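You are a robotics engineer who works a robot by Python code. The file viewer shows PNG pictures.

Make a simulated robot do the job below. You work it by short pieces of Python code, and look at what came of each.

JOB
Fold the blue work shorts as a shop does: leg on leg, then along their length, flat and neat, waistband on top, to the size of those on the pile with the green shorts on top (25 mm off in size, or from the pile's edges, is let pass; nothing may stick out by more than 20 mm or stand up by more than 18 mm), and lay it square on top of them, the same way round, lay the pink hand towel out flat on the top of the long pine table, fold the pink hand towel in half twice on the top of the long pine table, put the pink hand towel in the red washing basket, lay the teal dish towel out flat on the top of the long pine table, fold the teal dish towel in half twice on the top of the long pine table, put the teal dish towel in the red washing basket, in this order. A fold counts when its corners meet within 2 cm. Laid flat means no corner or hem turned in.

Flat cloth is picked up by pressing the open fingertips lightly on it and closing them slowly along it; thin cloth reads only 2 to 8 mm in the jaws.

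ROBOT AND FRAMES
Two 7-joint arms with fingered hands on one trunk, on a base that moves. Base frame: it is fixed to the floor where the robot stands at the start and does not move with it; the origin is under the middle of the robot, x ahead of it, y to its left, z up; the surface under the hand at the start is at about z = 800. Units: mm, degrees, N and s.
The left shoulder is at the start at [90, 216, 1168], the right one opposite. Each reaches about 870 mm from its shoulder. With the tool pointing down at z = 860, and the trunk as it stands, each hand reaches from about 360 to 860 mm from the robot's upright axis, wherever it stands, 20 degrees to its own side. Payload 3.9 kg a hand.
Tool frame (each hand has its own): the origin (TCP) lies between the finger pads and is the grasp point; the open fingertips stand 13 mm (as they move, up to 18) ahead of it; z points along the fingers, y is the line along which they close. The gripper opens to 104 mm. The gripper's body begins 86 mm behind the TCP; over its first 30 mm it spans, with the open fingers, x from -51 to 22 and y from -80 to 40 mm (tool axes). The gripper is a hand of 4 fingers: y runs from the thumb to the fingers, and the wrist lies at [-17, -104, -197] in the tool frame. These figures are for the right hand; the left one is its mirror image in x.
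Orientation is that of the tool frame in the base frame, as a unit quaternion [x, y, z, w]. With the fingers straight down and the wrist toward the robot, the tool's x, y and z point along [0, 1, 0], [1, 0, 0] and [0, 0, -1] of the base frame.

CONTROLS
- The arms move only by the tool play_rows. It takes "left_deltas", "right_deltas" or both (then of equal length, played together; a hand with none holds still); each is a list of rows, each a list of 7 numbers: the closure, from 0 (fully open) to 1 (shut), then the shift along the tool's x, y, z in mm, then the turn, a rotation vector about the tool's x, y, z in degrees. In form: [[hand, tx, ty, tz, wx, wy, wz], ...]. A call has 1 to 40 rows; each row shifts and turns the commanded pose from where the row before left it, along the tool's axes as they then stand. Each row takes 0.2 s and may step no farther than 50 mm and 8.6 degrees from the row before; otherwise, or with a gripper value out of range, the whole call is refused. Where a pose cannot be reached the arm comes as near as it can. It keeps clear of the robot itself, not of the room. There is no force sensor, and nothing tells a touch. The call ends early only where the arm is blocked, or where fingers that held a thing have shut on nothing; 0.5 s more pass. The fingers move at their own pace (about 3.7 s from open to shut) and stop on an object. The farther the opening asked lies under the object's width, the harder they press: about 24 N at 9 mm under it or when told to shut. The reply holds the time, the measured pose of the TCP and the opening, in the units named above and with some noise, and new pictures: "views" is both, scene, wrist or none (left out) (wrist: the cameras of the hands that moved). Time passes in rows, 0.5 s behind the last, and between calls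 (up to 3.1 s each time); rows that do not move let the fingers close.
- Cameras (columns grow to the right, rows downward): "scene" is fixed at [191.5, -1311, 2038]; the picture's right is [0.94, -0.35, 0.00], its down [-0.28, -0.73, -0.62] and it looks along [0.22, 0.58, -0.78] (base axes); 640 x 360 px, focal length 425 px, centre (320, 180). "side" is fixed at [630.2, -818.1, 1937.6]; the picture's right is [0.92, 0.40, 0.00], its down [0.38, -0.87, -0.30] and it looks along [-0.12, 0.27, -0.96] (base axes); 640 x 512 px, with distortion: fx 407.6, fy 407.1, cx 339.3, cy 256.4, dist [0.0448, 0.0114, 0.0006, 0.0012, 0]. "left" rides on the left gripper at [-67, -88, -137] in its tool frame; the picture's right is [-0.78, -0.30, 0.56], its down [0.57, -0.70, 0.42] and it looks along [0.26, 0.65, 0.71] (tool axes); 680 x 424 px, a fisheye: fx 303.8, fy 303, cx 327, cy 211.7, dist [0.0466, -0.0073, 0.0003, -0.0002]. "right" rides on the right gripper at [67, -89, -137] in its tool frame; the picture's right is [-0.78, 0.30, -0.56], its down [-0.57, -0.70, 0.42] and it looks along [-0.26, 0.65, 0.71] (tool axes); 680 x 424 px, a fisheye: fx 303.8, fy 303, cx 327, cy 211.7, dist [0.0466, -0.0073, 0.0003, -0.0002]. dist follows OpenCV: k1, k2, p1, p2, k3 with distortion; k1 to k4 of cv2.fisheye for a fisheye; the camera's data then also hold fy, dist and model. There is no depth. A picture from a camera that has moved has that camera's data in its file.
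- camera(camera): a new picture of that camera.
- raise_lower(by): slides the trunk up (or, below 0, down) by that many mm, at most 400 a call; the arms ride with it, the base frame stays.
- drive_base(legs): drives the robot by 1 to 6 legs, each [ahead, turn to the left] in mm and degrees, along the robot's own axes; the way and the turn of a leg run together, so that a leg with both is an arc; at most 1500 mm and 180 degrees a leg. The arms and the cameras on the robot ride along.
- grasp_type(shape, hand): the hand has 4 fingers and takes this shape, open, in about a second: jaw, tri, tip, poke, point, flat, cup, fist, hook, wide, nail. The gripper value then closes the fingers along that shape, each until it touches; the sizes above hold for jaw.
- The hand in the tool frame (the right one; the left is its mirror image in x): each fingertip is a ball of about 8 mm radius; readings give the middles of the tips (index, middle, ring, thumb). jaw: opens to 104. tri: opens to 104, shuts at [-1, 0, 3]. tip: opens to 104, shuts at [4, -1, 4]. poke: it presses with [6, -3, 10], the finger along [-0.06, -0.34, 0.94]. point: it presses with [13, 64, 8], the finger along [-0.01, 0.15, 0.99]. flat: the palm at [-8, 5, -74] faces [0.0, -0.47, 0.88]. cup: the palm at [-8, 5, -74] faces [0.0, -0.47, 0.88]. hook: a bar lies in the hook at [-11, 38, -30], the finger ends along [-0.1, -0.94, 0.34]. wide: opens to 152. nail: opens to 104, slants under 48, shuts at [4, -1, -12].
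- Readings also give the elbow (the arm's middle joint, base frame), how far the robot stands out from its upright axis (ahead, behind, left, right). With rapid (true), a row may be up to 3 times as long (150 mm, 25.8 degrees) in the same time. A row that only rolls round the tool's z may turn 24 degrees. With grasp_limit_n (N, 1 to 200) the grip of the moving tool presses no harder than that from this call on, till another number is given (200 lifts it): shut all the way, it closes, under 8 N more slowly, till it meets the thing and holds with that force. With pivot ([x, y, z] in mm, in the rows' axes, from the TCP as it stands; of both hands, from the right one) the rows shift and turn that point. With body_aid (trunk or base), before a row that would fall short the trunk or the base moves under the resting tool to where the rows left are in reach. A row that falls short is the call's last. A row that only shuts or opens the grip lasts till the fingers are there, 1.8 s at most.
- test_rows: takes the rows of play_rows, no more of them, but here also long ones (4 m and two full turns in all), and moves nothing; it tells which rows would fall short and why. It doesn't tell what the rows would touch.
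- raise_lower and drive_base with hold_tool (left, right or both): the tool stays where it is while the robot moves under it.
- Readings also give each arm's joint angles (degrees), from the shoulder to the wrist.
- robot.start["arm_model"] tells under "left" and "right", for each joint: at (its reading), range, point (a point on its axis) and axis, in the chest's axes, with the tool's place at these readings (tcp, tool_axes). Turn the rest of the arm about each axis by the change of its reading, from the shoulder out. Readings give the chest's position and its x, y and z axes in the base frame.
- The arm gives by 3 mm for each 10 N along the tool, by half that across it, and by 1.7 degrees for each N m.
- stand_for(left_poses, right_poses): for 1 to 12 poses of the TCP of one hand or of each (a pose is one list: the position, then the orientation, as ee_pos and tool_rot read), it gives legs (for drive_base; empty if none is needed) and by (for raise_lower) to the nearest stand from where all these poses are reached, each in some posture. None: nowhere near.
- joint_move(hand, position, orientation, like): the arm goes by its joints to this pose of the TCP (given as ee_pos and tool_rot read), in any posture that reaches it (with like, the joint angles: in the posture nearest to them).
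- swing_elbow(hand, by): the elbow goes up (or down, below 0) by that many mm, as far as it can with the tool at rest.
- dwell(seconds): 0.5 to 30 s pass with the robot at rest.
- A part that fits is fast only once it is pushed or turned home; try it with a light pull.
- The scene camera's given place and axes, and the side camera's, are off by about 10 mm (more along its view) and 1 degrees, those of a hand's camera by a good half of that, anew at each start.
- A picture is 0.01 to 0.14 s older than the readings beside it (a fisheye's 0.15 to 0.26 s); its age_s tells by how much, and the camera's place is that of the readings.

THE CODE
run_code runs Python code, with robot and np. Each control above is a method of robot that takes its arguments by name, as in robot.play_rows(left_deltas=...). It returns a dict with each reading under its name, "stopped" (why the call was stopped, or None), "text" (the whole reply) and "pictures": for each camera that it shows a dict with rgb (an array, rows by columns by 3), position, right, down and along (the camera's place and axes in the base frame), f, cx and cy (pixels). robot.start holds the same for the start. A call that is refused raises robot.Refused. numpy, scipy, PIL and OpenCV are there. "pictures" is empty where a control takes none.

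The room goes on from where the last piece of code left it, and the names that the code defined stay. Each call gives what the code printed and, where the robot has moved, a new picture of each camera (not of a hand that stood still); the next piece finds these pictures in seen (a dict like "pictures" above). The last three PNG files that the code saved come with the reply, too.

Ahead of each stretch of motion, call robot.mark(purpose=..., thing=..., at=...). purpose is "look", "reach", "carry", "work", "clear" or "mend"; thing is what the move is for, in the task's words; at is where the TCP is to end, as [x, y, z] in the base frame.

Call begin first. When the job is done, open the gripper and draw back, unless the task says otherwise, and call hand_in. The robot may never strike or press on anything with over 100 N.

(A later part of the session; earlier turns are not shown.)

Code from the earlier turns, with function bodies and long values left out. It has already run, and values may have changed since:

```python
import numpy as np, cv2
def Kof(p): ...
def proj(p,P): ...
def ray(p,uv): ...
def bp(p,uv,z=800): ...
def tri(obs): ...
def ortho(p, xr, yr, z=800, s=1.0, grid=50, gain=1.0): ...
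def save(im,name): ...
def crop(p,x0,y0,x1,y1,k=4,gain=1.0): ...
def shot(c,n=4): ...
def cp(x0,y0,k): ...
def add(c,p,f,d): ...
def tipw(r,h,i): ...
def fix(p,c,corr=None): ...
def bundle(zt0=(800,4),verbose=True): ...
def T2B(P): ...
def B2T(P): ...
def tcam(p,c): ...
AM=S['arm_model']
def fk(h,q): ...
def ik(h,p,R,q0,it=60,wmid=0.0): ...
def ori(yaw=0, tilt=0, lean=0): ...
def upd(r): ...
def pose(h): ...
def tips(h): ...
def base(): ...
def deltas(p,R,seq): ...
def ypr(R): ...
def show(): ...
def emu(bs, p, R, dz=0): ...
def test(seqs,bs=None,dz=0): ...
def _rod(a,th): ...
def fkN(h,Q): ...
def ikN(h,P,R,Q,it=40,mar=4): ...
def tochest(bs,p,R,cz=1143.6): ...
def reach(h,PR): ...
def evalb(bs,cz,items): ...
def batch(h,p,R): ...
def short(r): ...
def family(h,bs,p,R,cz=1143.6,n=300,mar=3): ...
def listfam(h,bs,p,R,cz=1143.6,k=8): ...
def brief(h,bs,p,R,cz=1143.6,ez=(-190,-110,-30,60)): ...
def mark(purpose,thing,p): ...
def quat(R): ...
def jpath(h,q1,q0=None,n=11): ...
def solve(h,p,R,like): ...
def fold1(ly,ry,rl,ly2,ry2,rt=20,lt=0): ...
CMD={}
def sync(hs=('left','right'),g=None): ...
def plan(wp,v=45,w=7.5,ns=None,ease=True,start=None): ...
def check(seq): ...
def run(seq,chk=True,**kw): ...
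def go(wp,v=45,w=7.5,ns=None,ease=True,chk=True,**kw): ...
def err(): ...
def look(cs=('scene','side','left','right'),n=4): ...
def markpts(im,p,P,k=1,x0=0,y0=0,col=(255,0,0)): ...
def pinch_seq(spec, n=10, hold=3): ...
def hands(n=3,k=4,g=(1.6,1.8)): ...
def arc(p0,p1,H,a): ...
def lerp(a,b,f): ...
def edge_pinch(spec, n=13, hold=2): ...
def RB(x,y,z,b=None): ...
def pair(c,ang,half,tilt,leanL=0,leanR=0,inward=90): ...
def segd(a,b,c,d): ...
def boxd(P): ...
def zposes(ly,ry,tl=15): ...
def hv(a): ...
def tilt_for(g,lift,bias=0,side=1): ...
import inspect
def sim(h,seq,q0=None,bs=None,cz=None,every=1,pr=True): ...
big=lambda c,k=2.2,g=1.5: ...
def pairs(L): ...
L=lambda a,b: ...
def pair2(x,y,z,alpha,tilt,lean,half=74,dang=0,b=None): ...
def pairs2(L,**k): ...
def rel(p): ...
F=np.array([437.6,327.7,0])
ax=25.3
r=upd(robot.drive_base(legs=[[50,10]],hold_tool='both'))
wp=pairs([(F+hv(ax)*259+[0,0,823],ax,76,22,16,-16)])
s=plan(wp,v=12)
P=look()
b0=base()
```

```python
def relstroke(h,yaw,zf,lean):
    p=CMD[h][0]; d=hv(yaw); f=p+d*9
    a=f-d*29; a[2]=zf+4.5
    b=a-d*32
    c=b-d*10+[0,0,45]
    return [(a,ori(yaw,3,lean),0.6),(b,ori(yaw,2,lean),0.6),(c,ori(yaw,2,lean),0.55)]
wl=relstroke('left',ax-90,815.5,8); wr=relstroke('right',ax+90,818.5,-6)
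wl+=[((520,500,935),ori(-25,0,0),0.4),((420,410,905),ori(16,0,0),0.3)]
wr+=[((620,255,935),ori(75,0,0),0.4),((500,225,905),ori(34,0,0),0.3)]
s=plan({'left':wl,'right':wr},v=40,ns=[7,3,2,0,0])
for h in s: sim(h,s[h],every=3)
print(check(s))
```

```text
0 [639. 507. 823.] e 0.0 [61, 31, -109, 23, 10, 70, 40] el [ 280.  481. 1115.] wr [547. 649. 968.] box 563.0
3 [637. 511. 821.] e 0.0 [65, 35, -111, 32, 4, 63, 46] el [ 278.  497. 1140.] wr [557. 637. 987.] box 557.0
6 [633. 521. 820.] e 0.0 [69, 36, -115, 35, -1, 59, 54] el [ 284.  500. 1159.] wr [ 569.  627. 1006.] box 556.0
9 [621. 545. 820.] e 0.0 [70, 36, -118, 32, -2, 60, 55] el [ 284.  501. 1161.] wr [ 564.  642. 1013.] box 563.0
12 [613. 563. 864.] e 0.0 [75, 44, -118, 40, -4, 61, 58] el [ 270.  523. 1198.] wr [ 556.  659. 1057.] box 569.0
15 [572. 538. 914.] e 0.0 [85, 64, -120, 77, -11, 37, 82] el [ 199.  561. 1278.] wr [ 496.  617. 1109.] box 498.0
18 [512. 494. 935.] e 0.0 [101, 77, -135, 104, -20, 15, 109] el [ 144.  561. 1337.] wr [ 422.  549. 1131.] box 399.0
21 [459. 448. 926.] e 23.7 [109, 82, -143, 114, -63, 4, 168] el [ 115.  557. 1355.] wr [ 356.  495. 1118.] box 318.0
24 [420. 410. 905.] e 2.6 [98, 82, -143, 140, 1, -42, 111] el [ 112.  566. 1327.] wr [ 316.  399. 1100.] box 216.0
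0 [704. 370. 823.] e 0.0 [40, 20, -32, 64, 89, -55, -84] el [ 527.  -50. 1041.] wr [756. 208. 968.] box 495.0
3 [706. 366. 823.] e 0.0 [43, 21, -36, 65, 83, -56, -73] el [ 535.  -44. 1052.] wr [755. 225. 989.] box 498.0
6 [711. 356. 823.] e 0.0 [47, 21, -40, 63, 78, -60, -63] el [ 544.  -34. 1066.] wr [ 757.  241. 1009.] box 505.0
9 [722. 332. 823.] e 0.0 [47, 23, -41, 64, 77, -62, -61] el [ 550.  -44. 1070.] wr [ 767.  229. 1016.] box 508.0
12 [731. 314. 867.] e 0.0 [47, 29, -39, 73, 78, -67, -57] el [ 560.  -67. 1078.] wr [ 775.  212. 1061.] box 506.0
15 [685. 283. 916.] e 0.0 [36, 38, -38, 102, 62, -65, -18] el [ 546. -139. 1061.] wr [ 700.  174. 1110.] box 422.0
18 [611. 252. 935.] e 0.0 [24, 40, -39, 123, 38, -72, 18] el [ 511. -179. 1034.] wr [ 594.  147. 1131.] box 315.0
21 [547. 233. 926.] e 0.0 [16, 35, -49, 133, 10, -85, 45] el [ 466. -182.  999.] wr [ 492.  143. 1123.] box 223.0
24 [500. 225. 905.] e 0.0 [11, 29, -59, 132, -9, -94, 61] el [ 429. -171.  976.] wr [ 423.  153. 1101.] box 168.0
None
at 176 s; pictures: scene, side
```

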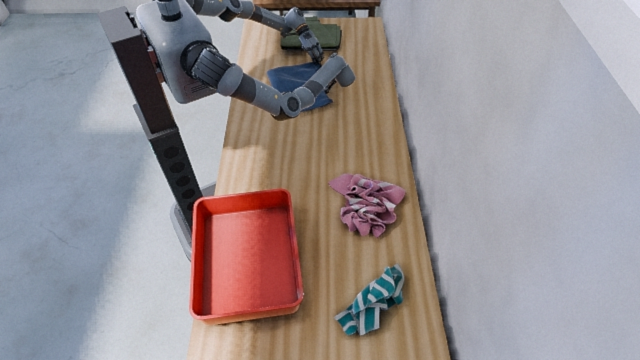

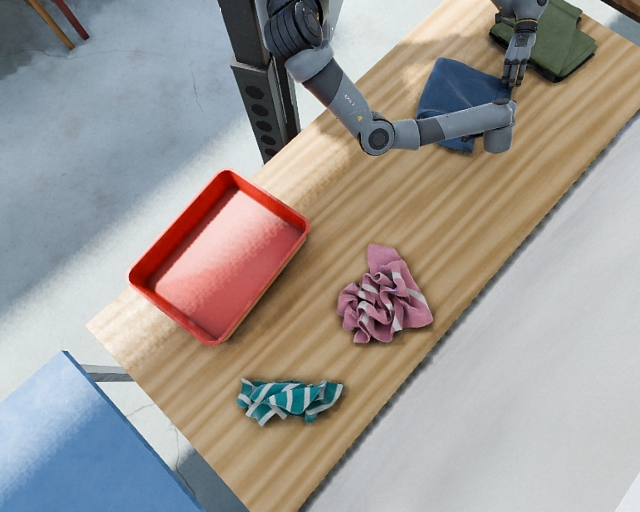

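```python
mark('clear','blue work shorts',wr[2][0])
run({h:v[:13] for h,v in s.items()})
mark('reach','blue work shorts',wr[-1][0])
run({h:v[13:] for h,v in s.items()}); err(); show()
P=look()
save(np.hstack([ortho(P['side'],(350,800),(100,600),810,1.9,50,1.5),ortho(P['scene'],(350,800),(100,600),810,1.9,50,1.5)]),'a.png')
save(np.vstack([big('left',1.7,1.6),big('right',1.7,1.6)]),'b.png')
```

```text
left cmd [420. 410. 905.] g 0.30 err [-0.4 -0.3 -0.2] rot [-0.2  0.  -0.3] gap 73.4 
    tipsT [[464.6, 411.0, 900.6], [458.8, 432.2, 900.7], [452.1, 453.2, 905.4], [376.6, 397.4, 902.1]] 
    tool [[-11.3, 43.5, 4.3], [10.7, 43.9, 4.2], [32.7, 43.4, -0.5], [0.3, -44.7, 2.6]]
right cmd [500. 225. 905.] g 0.30 err [-1.  -0.3  0.8] rot [-0.2  0.3 -0. ] gap 71.6 
    tipsT [[529.2, 258.4, 902.0], [541.7, 240.5, 901.6], [553.4, 222.1, 906.5], [462.3, 199.2, 902.5]] 
    tool [[11.0, 43.9, 4.0], [-10.8, 44.2, 4.3], [-32.5, 43.6, -0.7], [-0.5, -44.7, 3.1]]
t 185.3 stopped None base [137.8  51.6  29.5] chest z 1233.4
left [419.6 409.7 904.8] ypr [16.3  0.2  0. ] gap 73.4 q [-15.0, 13.0, 2.0, 134.0, -159.0, 82.0, 172.0] elb [ 11. 316. 955.]
   tips [[-11.3, 43.5, 4.3], [10.7, 43.9, 4.2], [32.7, 43.4, -0.5], [0.3, -44.7, 2.6]]
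right [499.  224.7 905.8] ypr [34.   0.2  0.3] gap 71.6 q [10.0, 28.0, -58.0, 132.0, -10.0, -94.0, 60.0] elb [ 420. -171.  972.]
   tips [[11.0, 43.9, 4.0], [-10.8, 44.2, 4.3], [-32.5, 43.6, -0.7], [-0.5, -44.7, 3.1]]
at 185 s; pictures: scene, right, left, side, a.png, b.png
```

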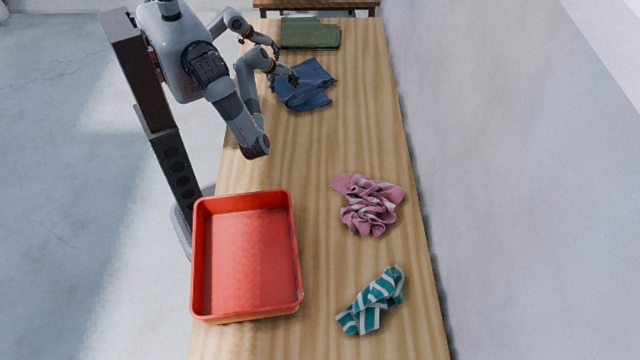

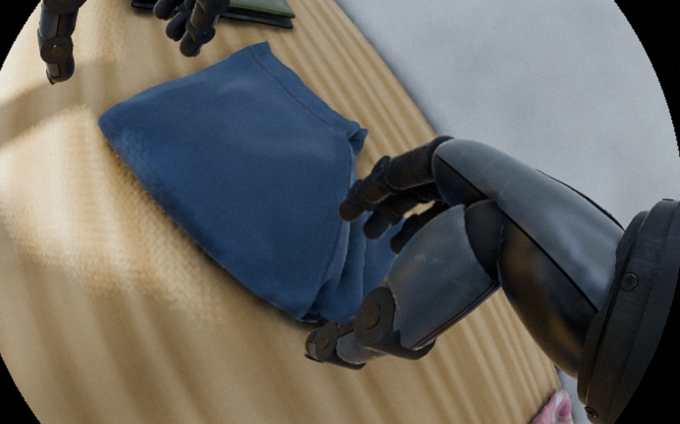

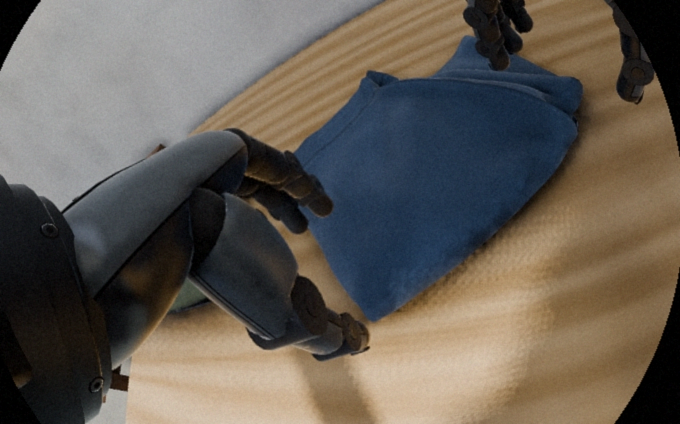

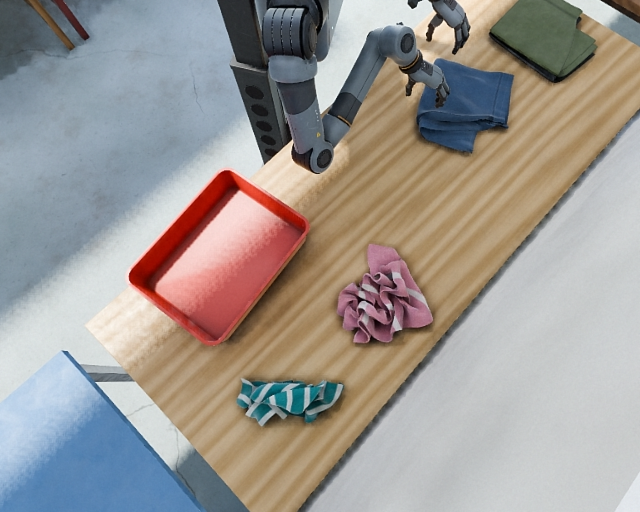

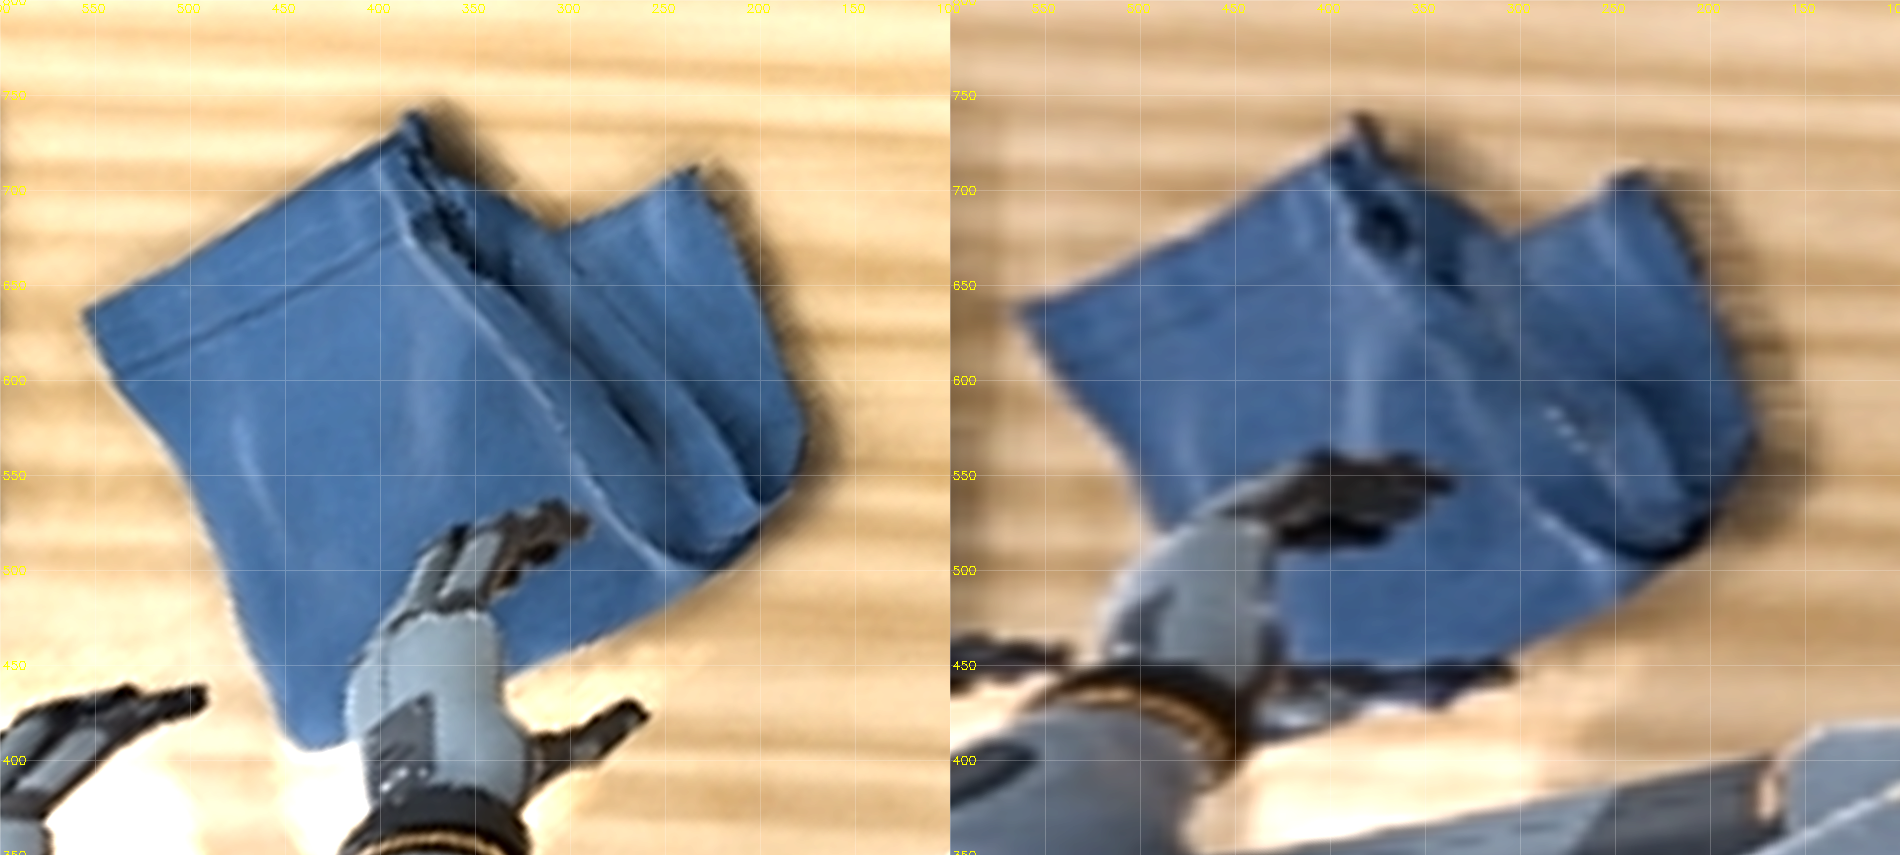

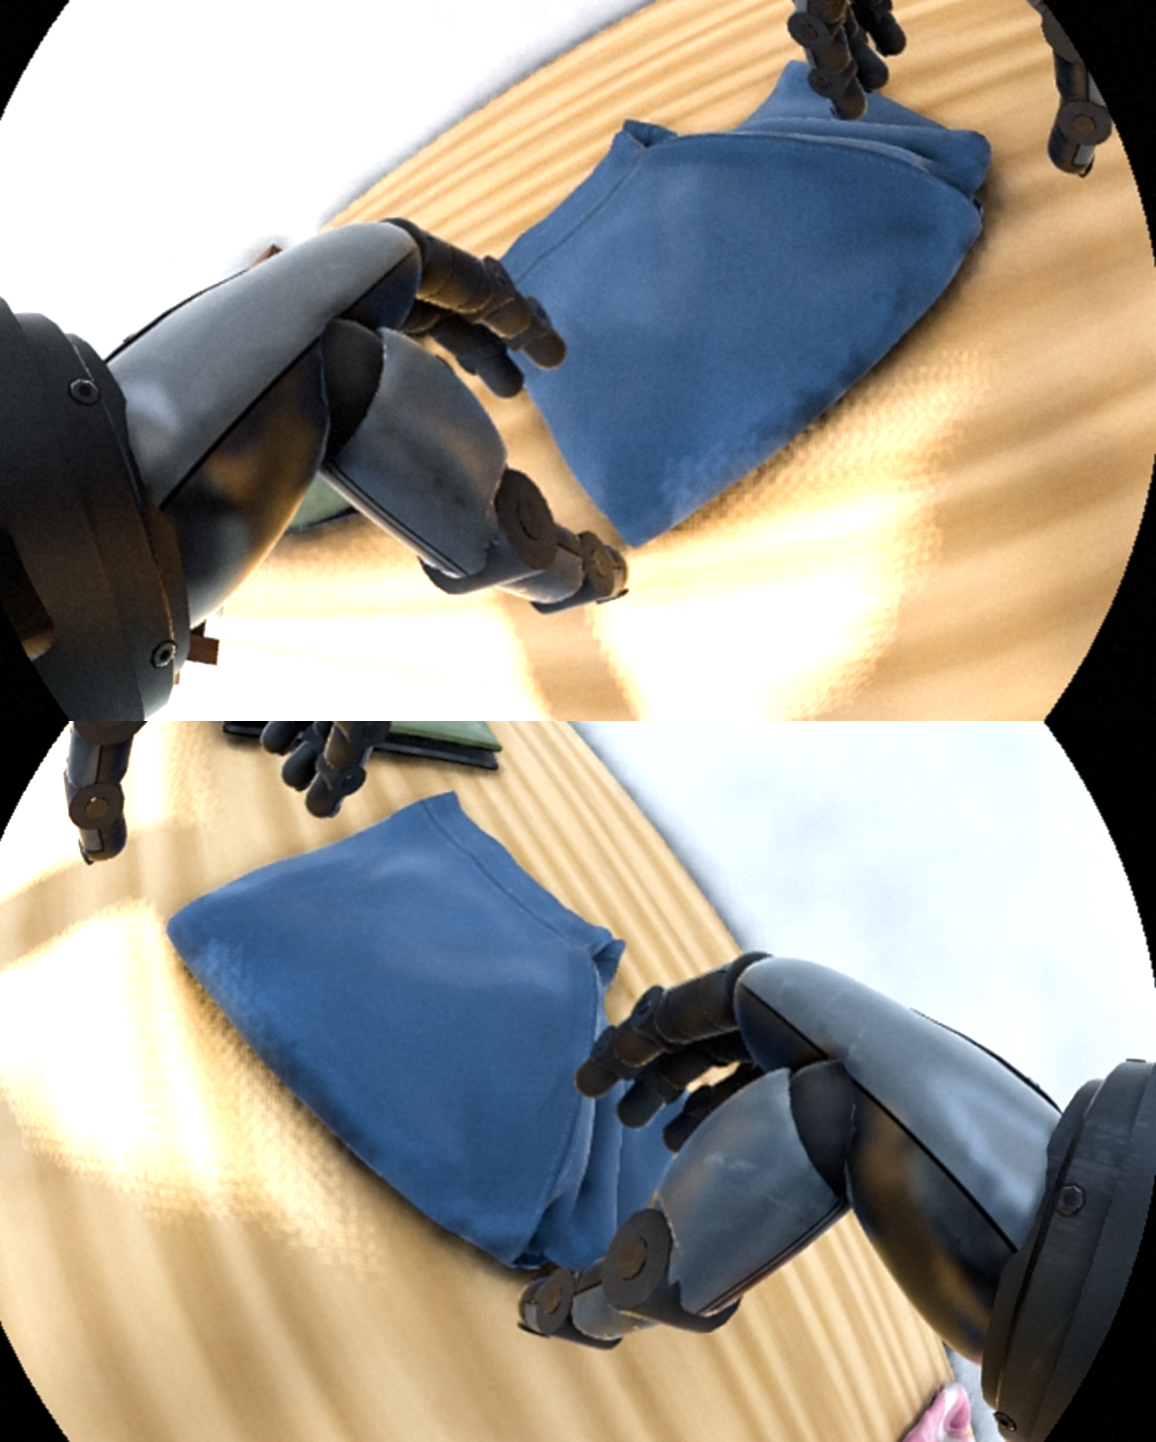

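```python
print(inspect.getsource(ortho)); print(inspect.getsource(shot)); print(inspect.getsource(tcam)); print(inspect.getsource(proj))
P=look(n=16)
save(np.hstack([ortho(P['left'],(380,780),(130,600),820,2,50,1.8),ortho(P['right'],(380,780),(130,600),820,2,50,1.5)]),'a.png')
```

```text
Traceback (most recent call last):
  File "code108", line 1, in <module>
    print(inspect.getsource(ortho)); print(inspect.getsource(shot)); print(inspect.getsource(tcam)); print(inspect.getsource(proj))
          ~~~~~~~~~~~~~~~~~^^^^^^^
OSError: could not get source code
at 185 s; pictures: none, as the robot has not moved
```

```python
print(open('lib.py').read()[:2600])
P=look(n=16)
save(np.hstack([ortho(P['left'],(380,780),(130,600),820,2,50,1.8),ortho(P['right'],(380,780),(130,600),820,2,50,1.5)]),'a.png')
```

```text
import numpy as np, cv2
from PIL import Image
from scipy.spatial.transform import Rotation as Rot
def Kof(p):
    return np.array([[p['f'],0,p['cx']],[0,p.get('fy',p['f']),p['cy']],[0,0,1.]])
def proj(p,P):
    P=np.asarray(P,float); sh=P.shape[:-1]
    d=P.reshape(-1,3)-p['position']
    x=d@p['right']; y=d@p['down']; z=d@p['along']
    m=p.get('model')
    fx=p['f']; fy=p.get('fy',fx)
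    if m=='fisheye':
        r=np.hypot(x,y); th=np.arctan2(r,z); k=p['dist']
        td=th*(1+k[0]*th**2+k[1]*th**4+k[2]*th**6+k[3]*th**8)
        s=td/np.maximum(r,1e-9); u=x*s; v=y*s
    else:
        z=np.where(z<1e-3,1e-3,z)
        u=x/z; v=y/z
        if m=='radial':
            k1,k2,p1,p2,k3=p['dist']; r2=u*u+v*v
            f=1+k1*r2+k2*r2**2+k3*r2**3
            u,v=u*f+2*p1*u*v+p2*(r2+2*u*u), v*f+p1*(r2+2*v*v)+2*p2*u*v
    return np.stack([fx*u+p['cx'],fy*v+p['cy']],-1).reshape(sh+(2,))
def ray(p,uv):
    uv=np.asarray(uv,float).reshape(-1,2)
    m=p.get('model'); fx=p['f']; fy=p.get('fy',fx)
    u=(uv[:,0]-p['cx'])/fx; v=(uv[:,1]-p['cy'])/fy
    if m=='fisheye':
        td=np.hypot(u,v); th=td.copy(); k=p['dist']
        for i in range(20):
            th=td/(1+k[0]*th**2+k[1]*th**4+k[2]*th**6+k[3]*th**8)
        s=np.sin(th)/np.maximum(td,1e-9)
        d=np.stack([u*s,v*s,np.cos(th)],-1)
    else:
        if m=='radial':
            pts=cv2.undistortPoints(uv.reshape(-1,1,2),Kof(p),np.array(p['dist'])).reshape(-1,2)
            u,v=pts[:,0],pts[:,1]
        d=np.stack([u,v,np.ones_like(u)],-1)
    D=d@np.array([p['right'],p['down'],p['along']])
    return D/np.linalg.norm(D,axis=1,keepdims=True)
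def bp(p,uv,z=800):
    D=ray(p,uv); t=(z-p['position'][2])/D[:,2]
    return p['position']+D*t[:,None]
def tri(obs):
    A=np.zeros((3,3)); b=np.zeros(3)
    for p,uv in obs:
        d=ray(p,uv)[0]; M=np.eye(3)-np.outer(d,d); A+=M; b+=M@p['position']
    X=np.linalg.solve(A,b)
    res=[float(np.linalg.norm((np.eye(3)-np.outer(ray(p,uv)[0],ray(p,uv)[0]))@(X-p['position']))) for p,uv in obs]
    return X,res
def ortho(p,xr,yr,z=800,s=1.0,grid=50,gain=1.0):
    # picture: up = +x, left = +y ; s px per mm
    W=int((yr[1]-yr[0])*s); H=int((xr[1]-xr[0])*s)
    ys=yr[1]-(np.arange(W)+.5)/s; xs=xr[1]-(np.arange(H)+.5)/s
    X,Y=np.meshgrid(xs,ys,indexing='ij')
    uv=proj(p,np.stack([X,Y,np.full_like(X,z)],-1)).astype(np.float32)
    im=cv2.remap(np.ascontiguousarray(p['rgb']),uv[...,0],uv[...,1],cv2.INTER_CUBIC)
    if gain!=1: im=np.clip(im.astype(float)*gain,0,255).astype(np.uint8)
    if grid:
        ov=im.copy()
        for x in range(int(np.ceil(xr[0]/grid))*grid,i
at 185 s; pictures: a.png
```

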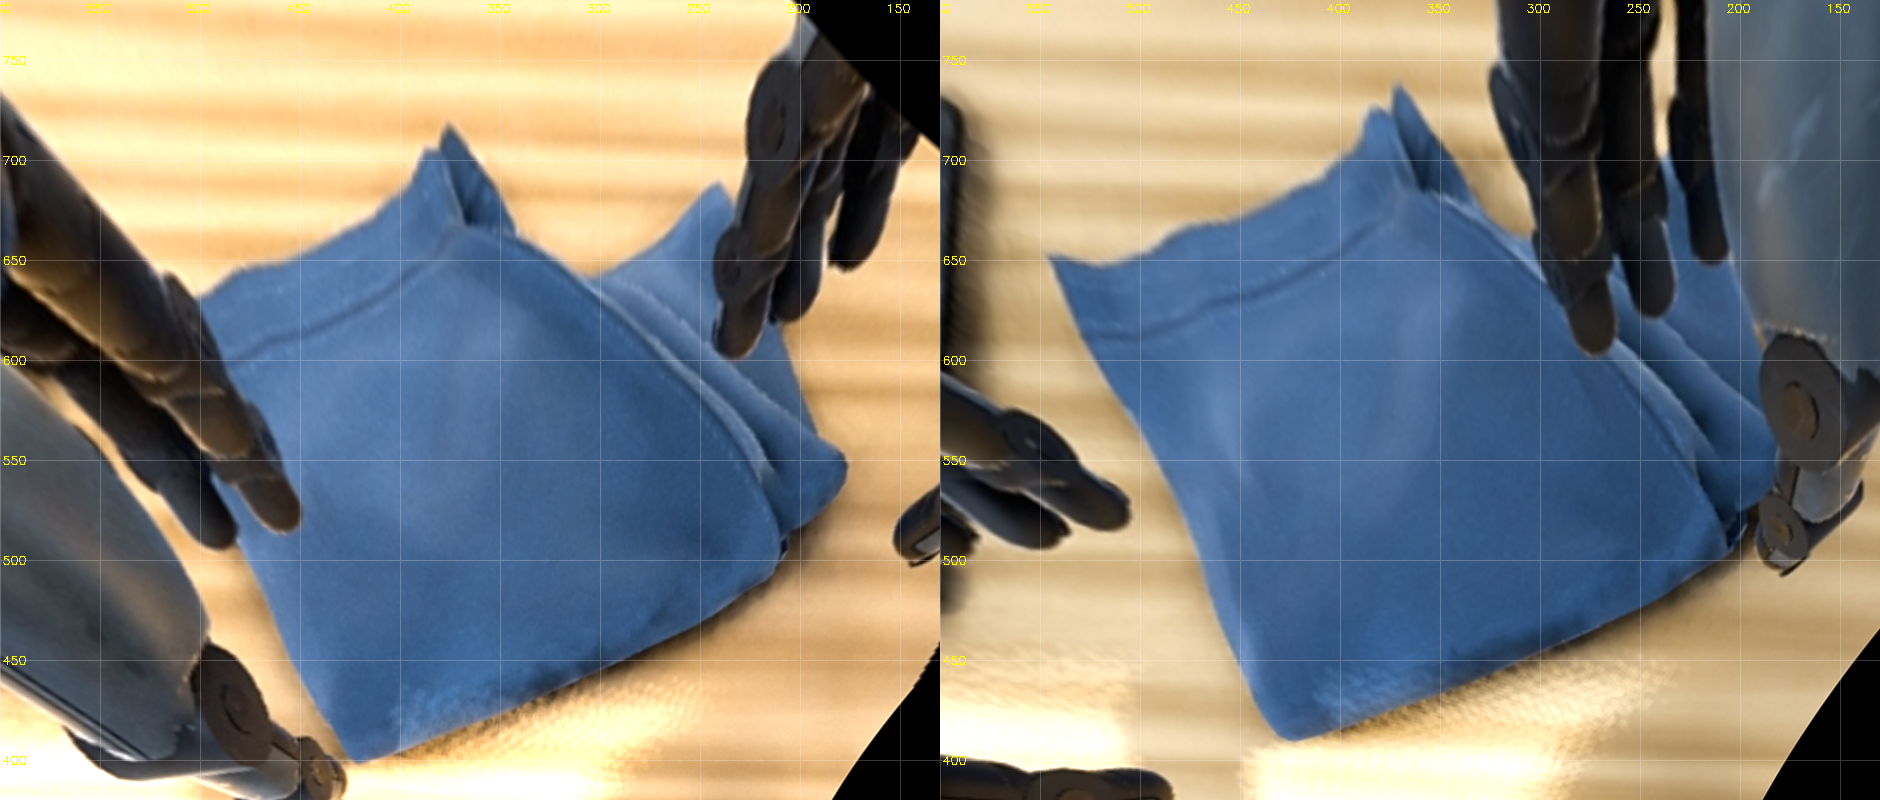

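```python
print(robot.start.get('left_joint angles'),robot.start.get('right_joint angles'))
pt=np.array([405,430,930.]); Rt=ori(13,0,0)
for like in ([10,55,-40,125,-159,63,-130],[10,55,-55,128,0,-64,70]):
    q,e=solve('left',pt,Rt,like); print(q.round(),e); jpath('left',q)
```

```text
[102.3, 40.8, -63.3, 72.1, -107.4, 87.8, -127.9] [-12.3, 69.1, 48.2, 131.1, 80.1, -96.2, 22.2]
[   8.   84.  -22.  133. -127.   53. -140.] 1.4389761218082206e-13
  tcp [420. 408. 905.] wrist [ 314.  395. 1101.] elbow [ 11. 314. 955.]
  tcp [423. 427. 912.] wrist [ 317.  391. 1106.] elbow [  5. 349. 963.]
  tcp [435. 445. 928.] wrist [ 319.  387. 1109.] elbow [  1. 383. 976.]
  tcp [455. 453. 947.] wrist [ 320.  385. 1112.] elbow [ -2. 415. 993.]
  tcp [475. 447. 966.] wrist [ 320.  385. 1113.] elbow [  -5.  446. 1013.]
  tcp [489. 430. 977.] wrist [ 318.  386. 1114.] elbow [  -6.  473. 1038.]
  tcp [491. 408. 978.] wrist [ 316.  390. 1115.] elbow [  -7.  497. 1065.]
  tcp [480. 391. 968.] wrist [ 313.  395. 1116.] elbow [  -8.  517. 1095.]
  tcp [458. 388. 953.] wrist [ 309.  403. 1119.] elbow [  -9.  533. 1128.]
  tcp [431. 401. 938.] wrist [ 305.  412. 1122.] elbow [ -10.  545. 1162.]
  tcp [405. 430. 930.] wrist [ 299.  423. 1127.] elbow [ -11.  551. 1197.]
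[-14. -10. -11. 140.  -2. -93. -16.] 4.093983676591623e-13
  tcp [420. 408. 905.] wrist [ 314.  395. 1101.] elbow [ 11. 314. 955.]
  tcp [480. 372. 977.] wrist [ 308.  386. 1119.] elbow [ 18. 304. 952.]
  tcp [ 513.  358. 1071.] wrist [ 300.  383. 1135.] elbow [ 25. 294. 950.]
  tcp [ 514.  377. 1166.] wrist [ 292.  385. 1148.] elbow [ 32. 284. 948.]
  tcp [ 490.  430. 1232.] wrist [ 284.  391. 1156.] elbow [ 39. 274. 947.]
  tcp [ 456.  500. 1248.] wrist [ 278.  399. 1160.] elbow [ 46. 264. 946.]
  tcp [ 426.  563. 1211.] wrist [ 274.  408. 1159.] elbow [ 54. 254. 946.]
  tcp [ 412.  591. 1135.] wrist [ 274.  416. 1154.] elbow [ 61. 244. 946.]
  tcp [ 410.  573. 1046.] wrist [ 279.  422. 1145.] elbow [ 69. 234. 947.]
  tcp [412. 513. 973.] wrist [ 287.  425. 1136.] elbow [ 76. 225. 948.]
  tcp [405. 430. 930.] wrist [ 299.  423. 1126.] elbow [ 84. 215. 950.]
at 185 s; pictures: none, as the robot has not moved
```

```python
pt=np.array([405,440,925.]); Rt=ori(15,0,0)
q,e=solve('left',pt,Rt,[15,70,-40,130,-135,58,-125]); print(q.round(),e)
mark('mend','blue work shorts',pt)
r=upd(robot.joint_move(hand='left',position=[float(a) for a in T2B(pt)],orientation=quat(Rt),like=[float(a) for a in q]))
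sync(['left']); show()
P=look(n=8)
save(np.hstack([ortho(P['left'],(380,780),(130,600),810,2,50,1.8),ortho(P['right'],(380,780),(130,600),810,2,50,1.5)]),'a.png')
```

```text
[  15.   89.  -31.  132. -127.   49. -134.] 9.39646150854903e-14
t 191.3 stopped None base [137.8  51.6  29.5] chest z 1232.9
left [404.5 439.8 925.3] ypr [15.   0.2  0.1] gap 73.4 q [17.0, 90.0, -33.0, 132.0, -128.0, 49.0, -133.0] elb [   0.  559. 1229.]
   tips [[-11.3, 43.5, 4.3], [10.7, 43.9, 4.2], [32.7, 43.4, -0.5], [0.3, -44.7, 2.6]]
right [499.2 224.8 906.1] ypr [34.1  0.3  0.2] gap 71.6 q [10.0, 28.0, -58.0, 133.0, -10.0, -94.0, 59.0] elb [ 421. -170.  972.]
   tips [[11.0, 43.9, 4.0], [-10.8, 44.2, 4.3], [-32.5, 43.6, -0.7], [-0.5, -44.7, 3.1]]
at 191 s; pictures: scene, left, side, a.png
```

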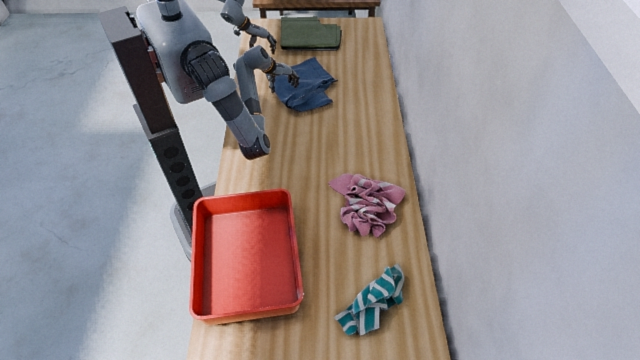

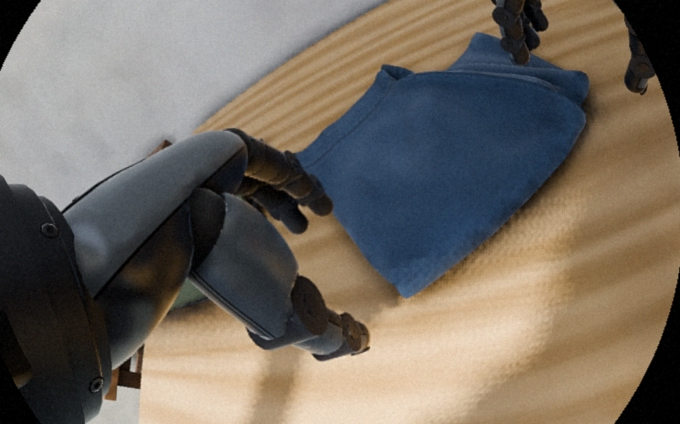

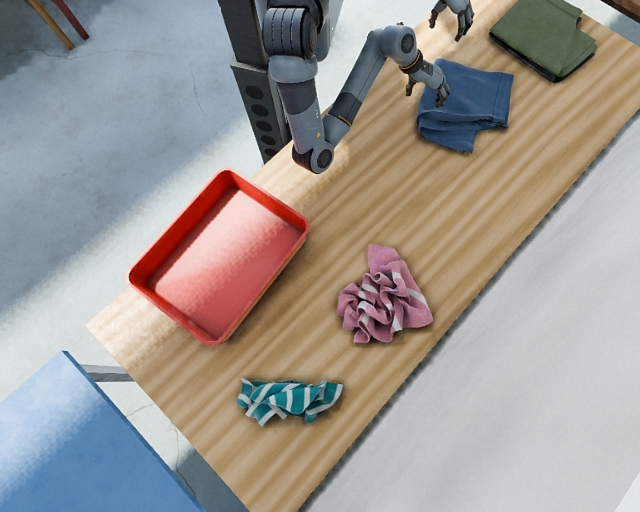

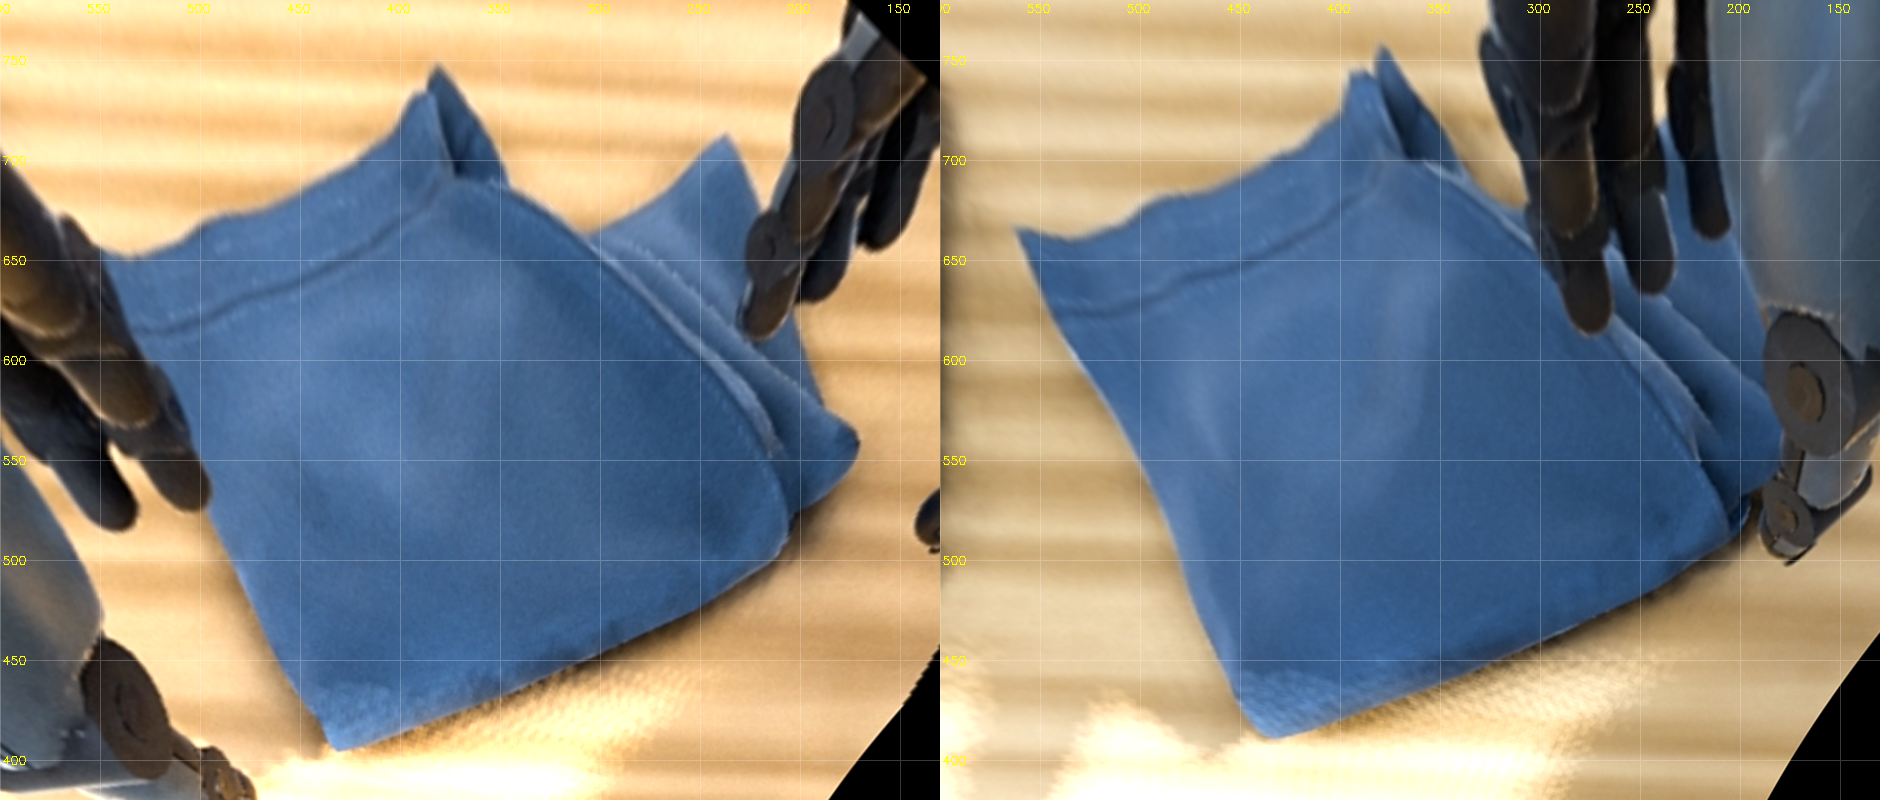

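```python
O=np.array([409,433,0.]); AX=23
PK=lambda x,a,z: O+hv(AX-90)*x+hv(AX)*a+[0,0,z]
def at_f(pf,yaw,g,tilt=0,lean=0):
    # TCP pose that puts the middle of index+middle fingertips at pf
    R=ori(yaw,tilt,lean); return (np.asarray(pf,float)-R@[0,60-51*g,3.8],R,g)
wr=[at_f(PK(135,58,880),29,0.2),at_f(PK(140,56,826),29,0.2),at_f(PK(232,56,823),29,0.2)]
s=plan({'right':wr},v=22); sim('right',s['right'],every=3); print(check(s))
mark('work','blue work shorts',wr[-1][0])
run(s); err()
P=look()
save(np.hstack([ortho(P['side'],(350,800),(100,600),810,1.9,50,1.5),ortho(P['left'],(350,800),(100,600),810,1.9,50,1.8)]),'a.png')
save(np.vstack([big('left',1.7,1.6),big('right',1.7,1.6)]),'b.png')
```

```text
0 [496. 236. 905.] e 0.0 [11, 25, -59, 130, -10, -95, 60] el [ 422. -156.  969.] wr [ 418.  164. 1101.] box 170.0
3 [474. 300. 893.] e 0.0 [17, 14, -64, 117, -13, -98, 66] el [418. -89. 963.] wr [ 393.  233. 1089.] box 181.0
6 [472. 304. 840.] e 0.0 [15, 14, -66, 110, -16, -90, 71] el [410. -98. 960.] wr [ 388.  239. 1036.] box 182.0
9 [483. 272. 827.] e 0.0 [12, 20, -65, 114, -16, -87, 71] el [ 411. -133.  962.] wr [ 400.  207. 1024.] box 178.0
12 [508. 217. 827.] e 0.0 [7, 31, -62, 122, -14, -84, 69] el [ 414. -191.  975.] wr [ 424.  152. 1023.] box 172.0
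None
left cmd [404.5 439.8 925.3] g 0.30 err [0.2 0.1 0. ] rot [ 0.1 -0.1 -0. ] gap 73.4 
    tipsT [[449.7, 440.2, 921.1], [444.3, 461.5, 921.2], [438.1, 482.7, 925.9], [361.5, 428.5, 922.6]] 
    tool [[-11.3, 43.5, 4.3], [10.7, 43.9, 4.2], [32.7, 43.4, -0.5], [0.3, -44.7, 2.6]]
right cmd [507.6 217.2 826.8] g 0.20 err [0.3 0.5 0.5] rot [-0.2  0.1 -0.2] gap 81.5 
    tipsT [[545.2, 250.3, 823.8], [556.2, 231.2, 823.1], [567.4, 211.7, 826.7], [463.8, 193.0, 823.9]] 
    tool [[10.4, 48.4, 3.7], [-11.7, 48.7, 4.3], [-34.1, 49.0, 0.7], [0.0, -50.6, 3.2]]
at 195 s; pictures: scene, right, side, a.png, b.png
```

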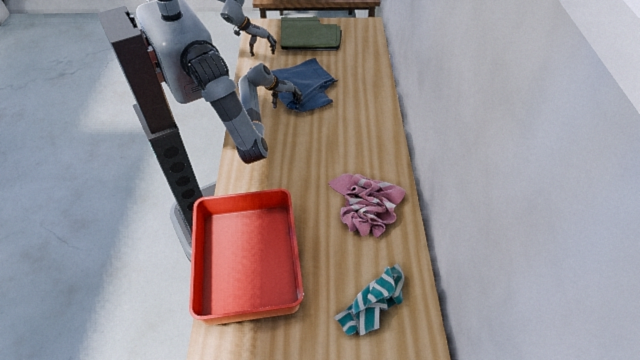

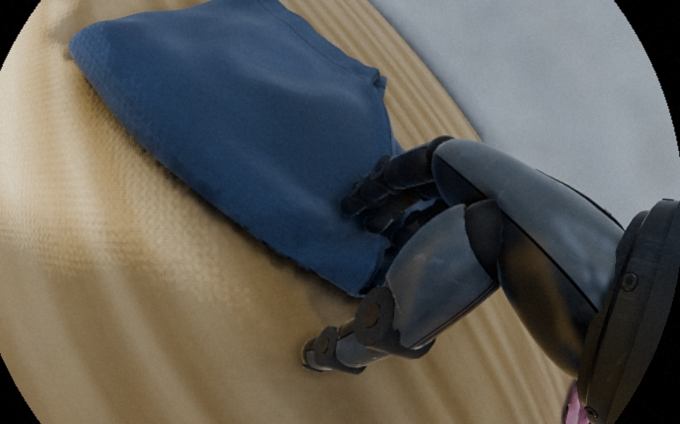

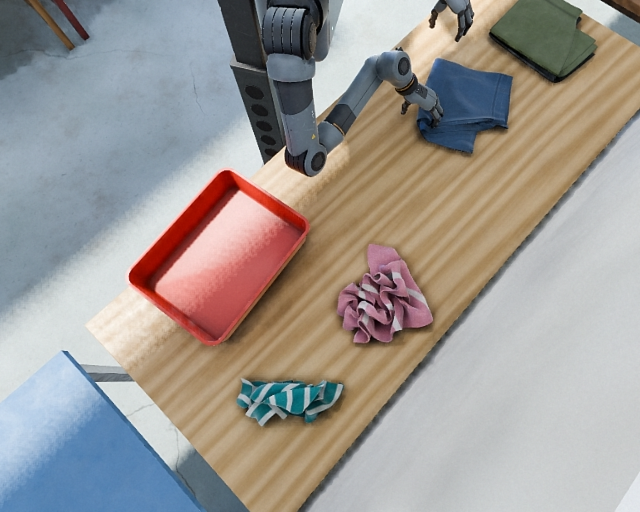

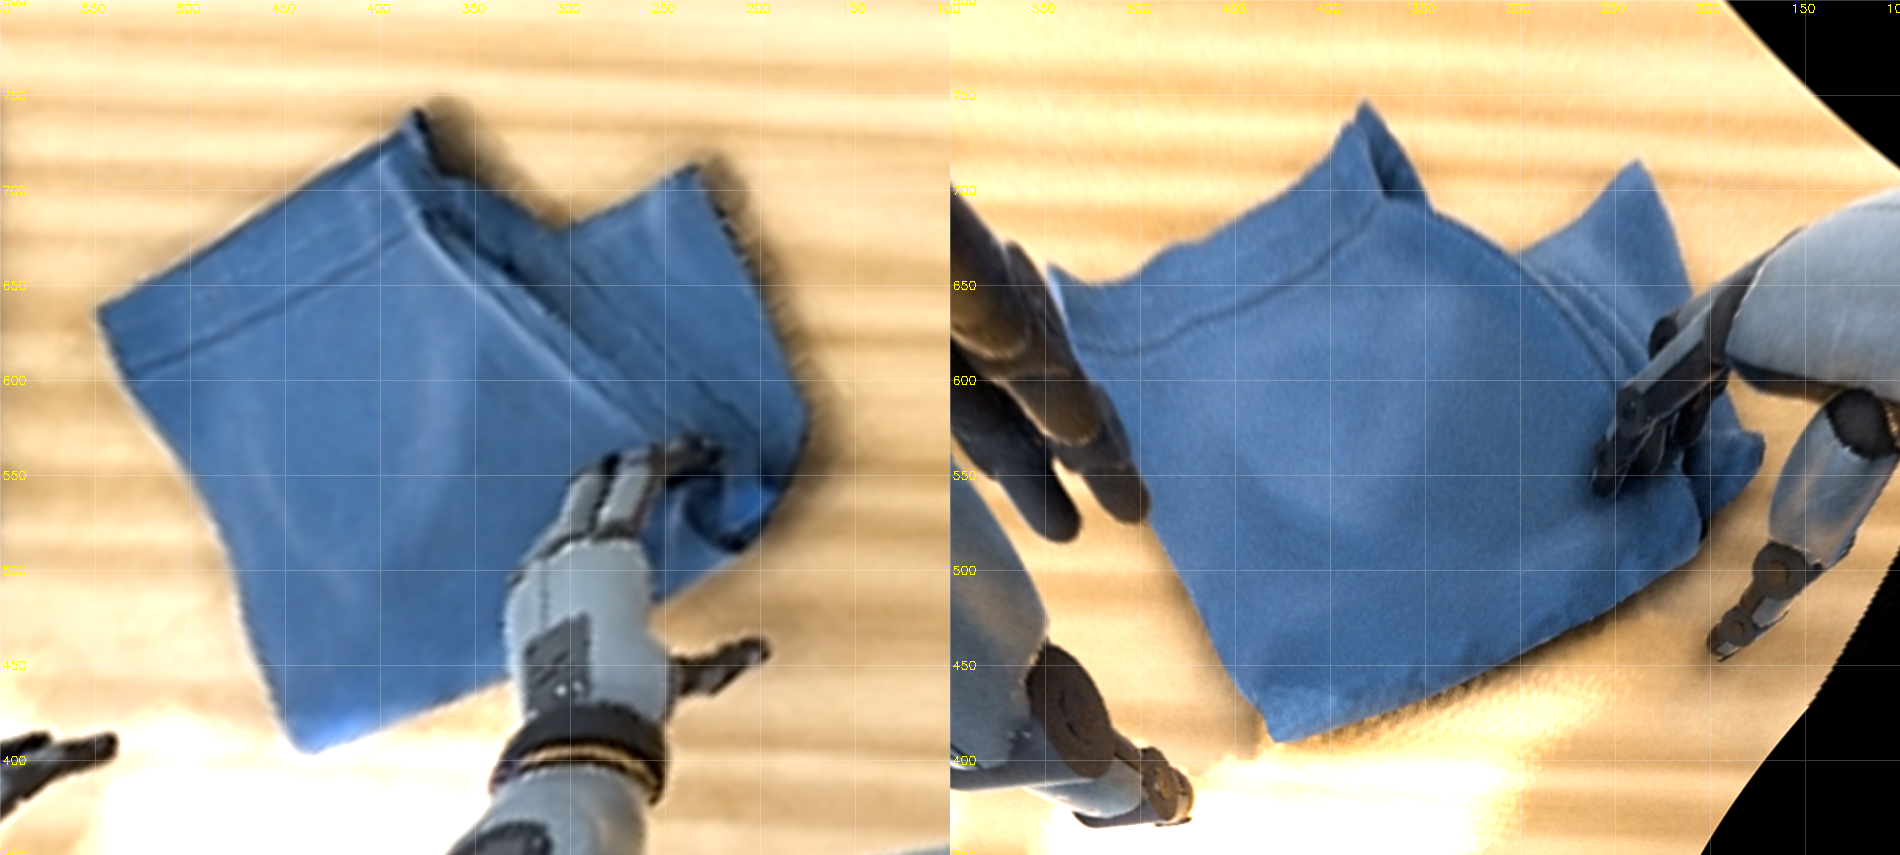

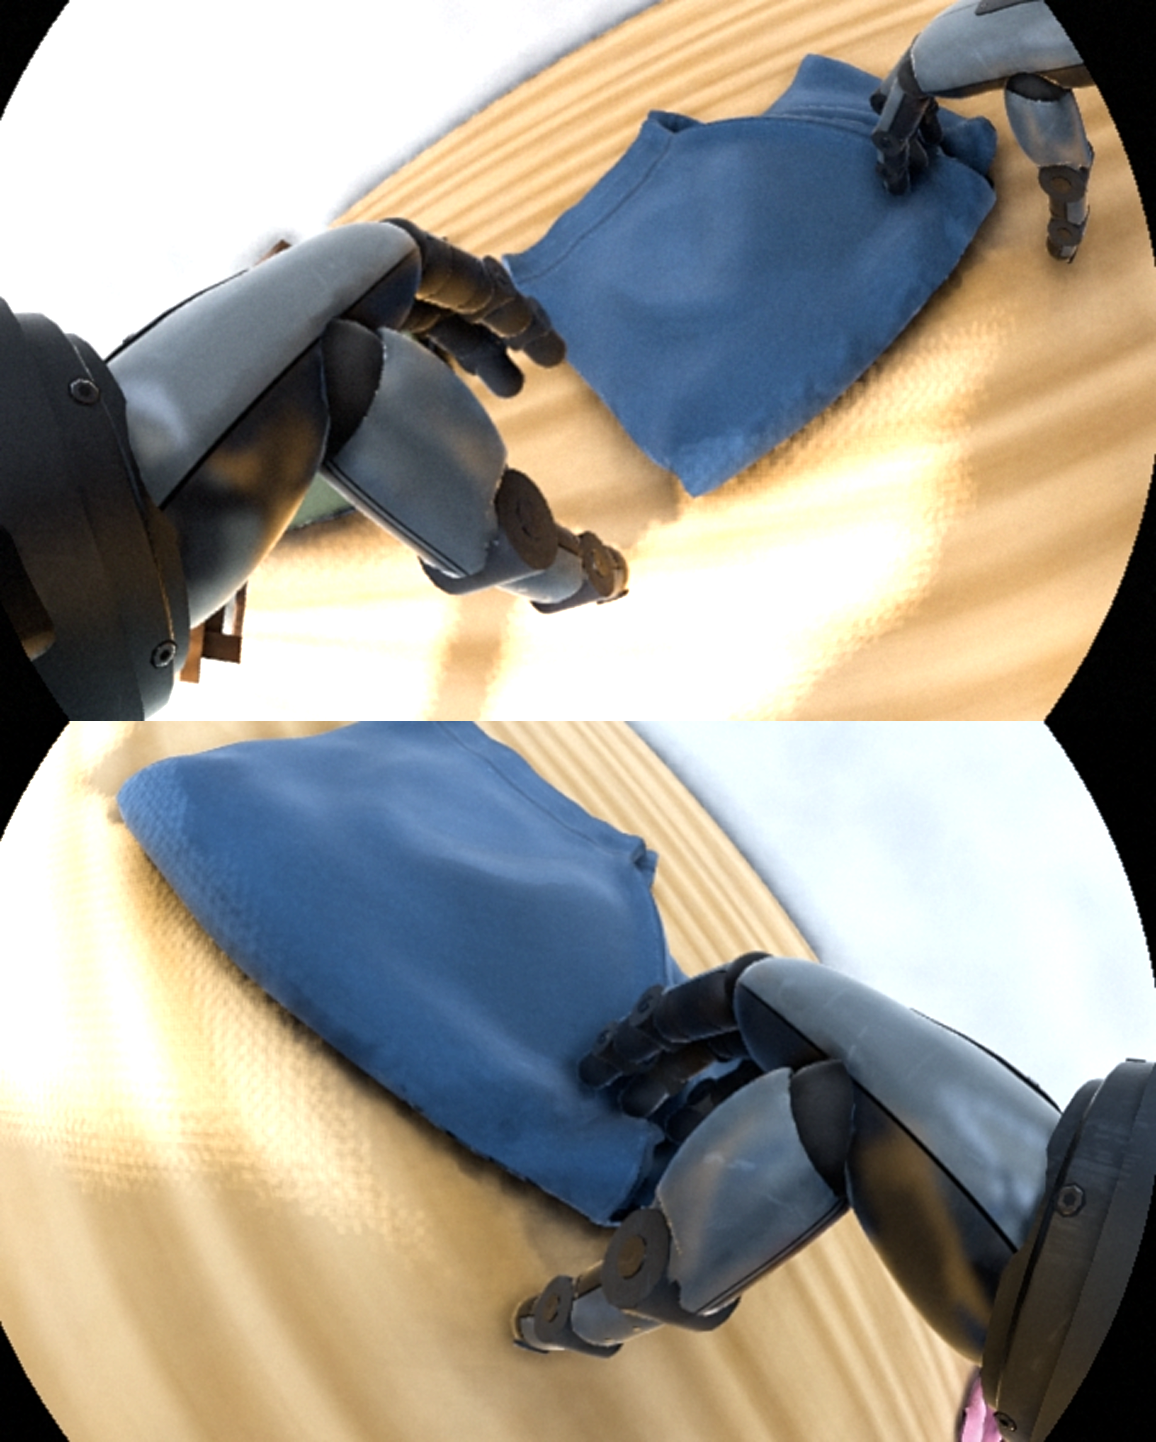

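```python
a=at_f(PK(38,47,812),17,0.45,4.2); a1=(a[0]+[0,0,45],a[1],a[2])
b=at_f(PK(230,57,815),29,0.25,3.6)
mark('reach','blue work shorts',a[0])
go({'left':[a1,a],'right':[CMD['right'],b]},v=28); err()
D=hands()
```

```text
left cmd [431.5 405.5 813.1] g 0.45 err [ 0.1 -0.5  2.1] rot [-0.   0.1  0.3] gap 58.3 
    tipsT [[470.3, 406.4, 815.0], [463.7, 426.0, 813.7], [457.4, 447.3, 817.8], [395.9, 395.4, 809.2]] 
    tool [[-9.8, 37.4, 2.9], [10.9, 36.6, 4.2], [33.1, 37.0, 0.2], [1.0, -37.3, 3.3]]
right cmd [509.9 220.6 815.8] g 0.25 err [-0.8 -0.4  2.5] rot [-0.6  0.2 -0.1] gap 76.8 
    tipsT [[544.9, 252.2, 817.8], [555.4, 233.2, 817.9], [566.5, 213.4, 821.5], [467.8, 198.1, 811.4]] 
    tool [[10.6, 46.7, 3.9], [-11.1, 46.6, 3.8], [-33.8, 47.0, 0.1], [0.8, -47.2, 3.5]]
at 197 s; pictures: scene, right, left, side, h.png
```

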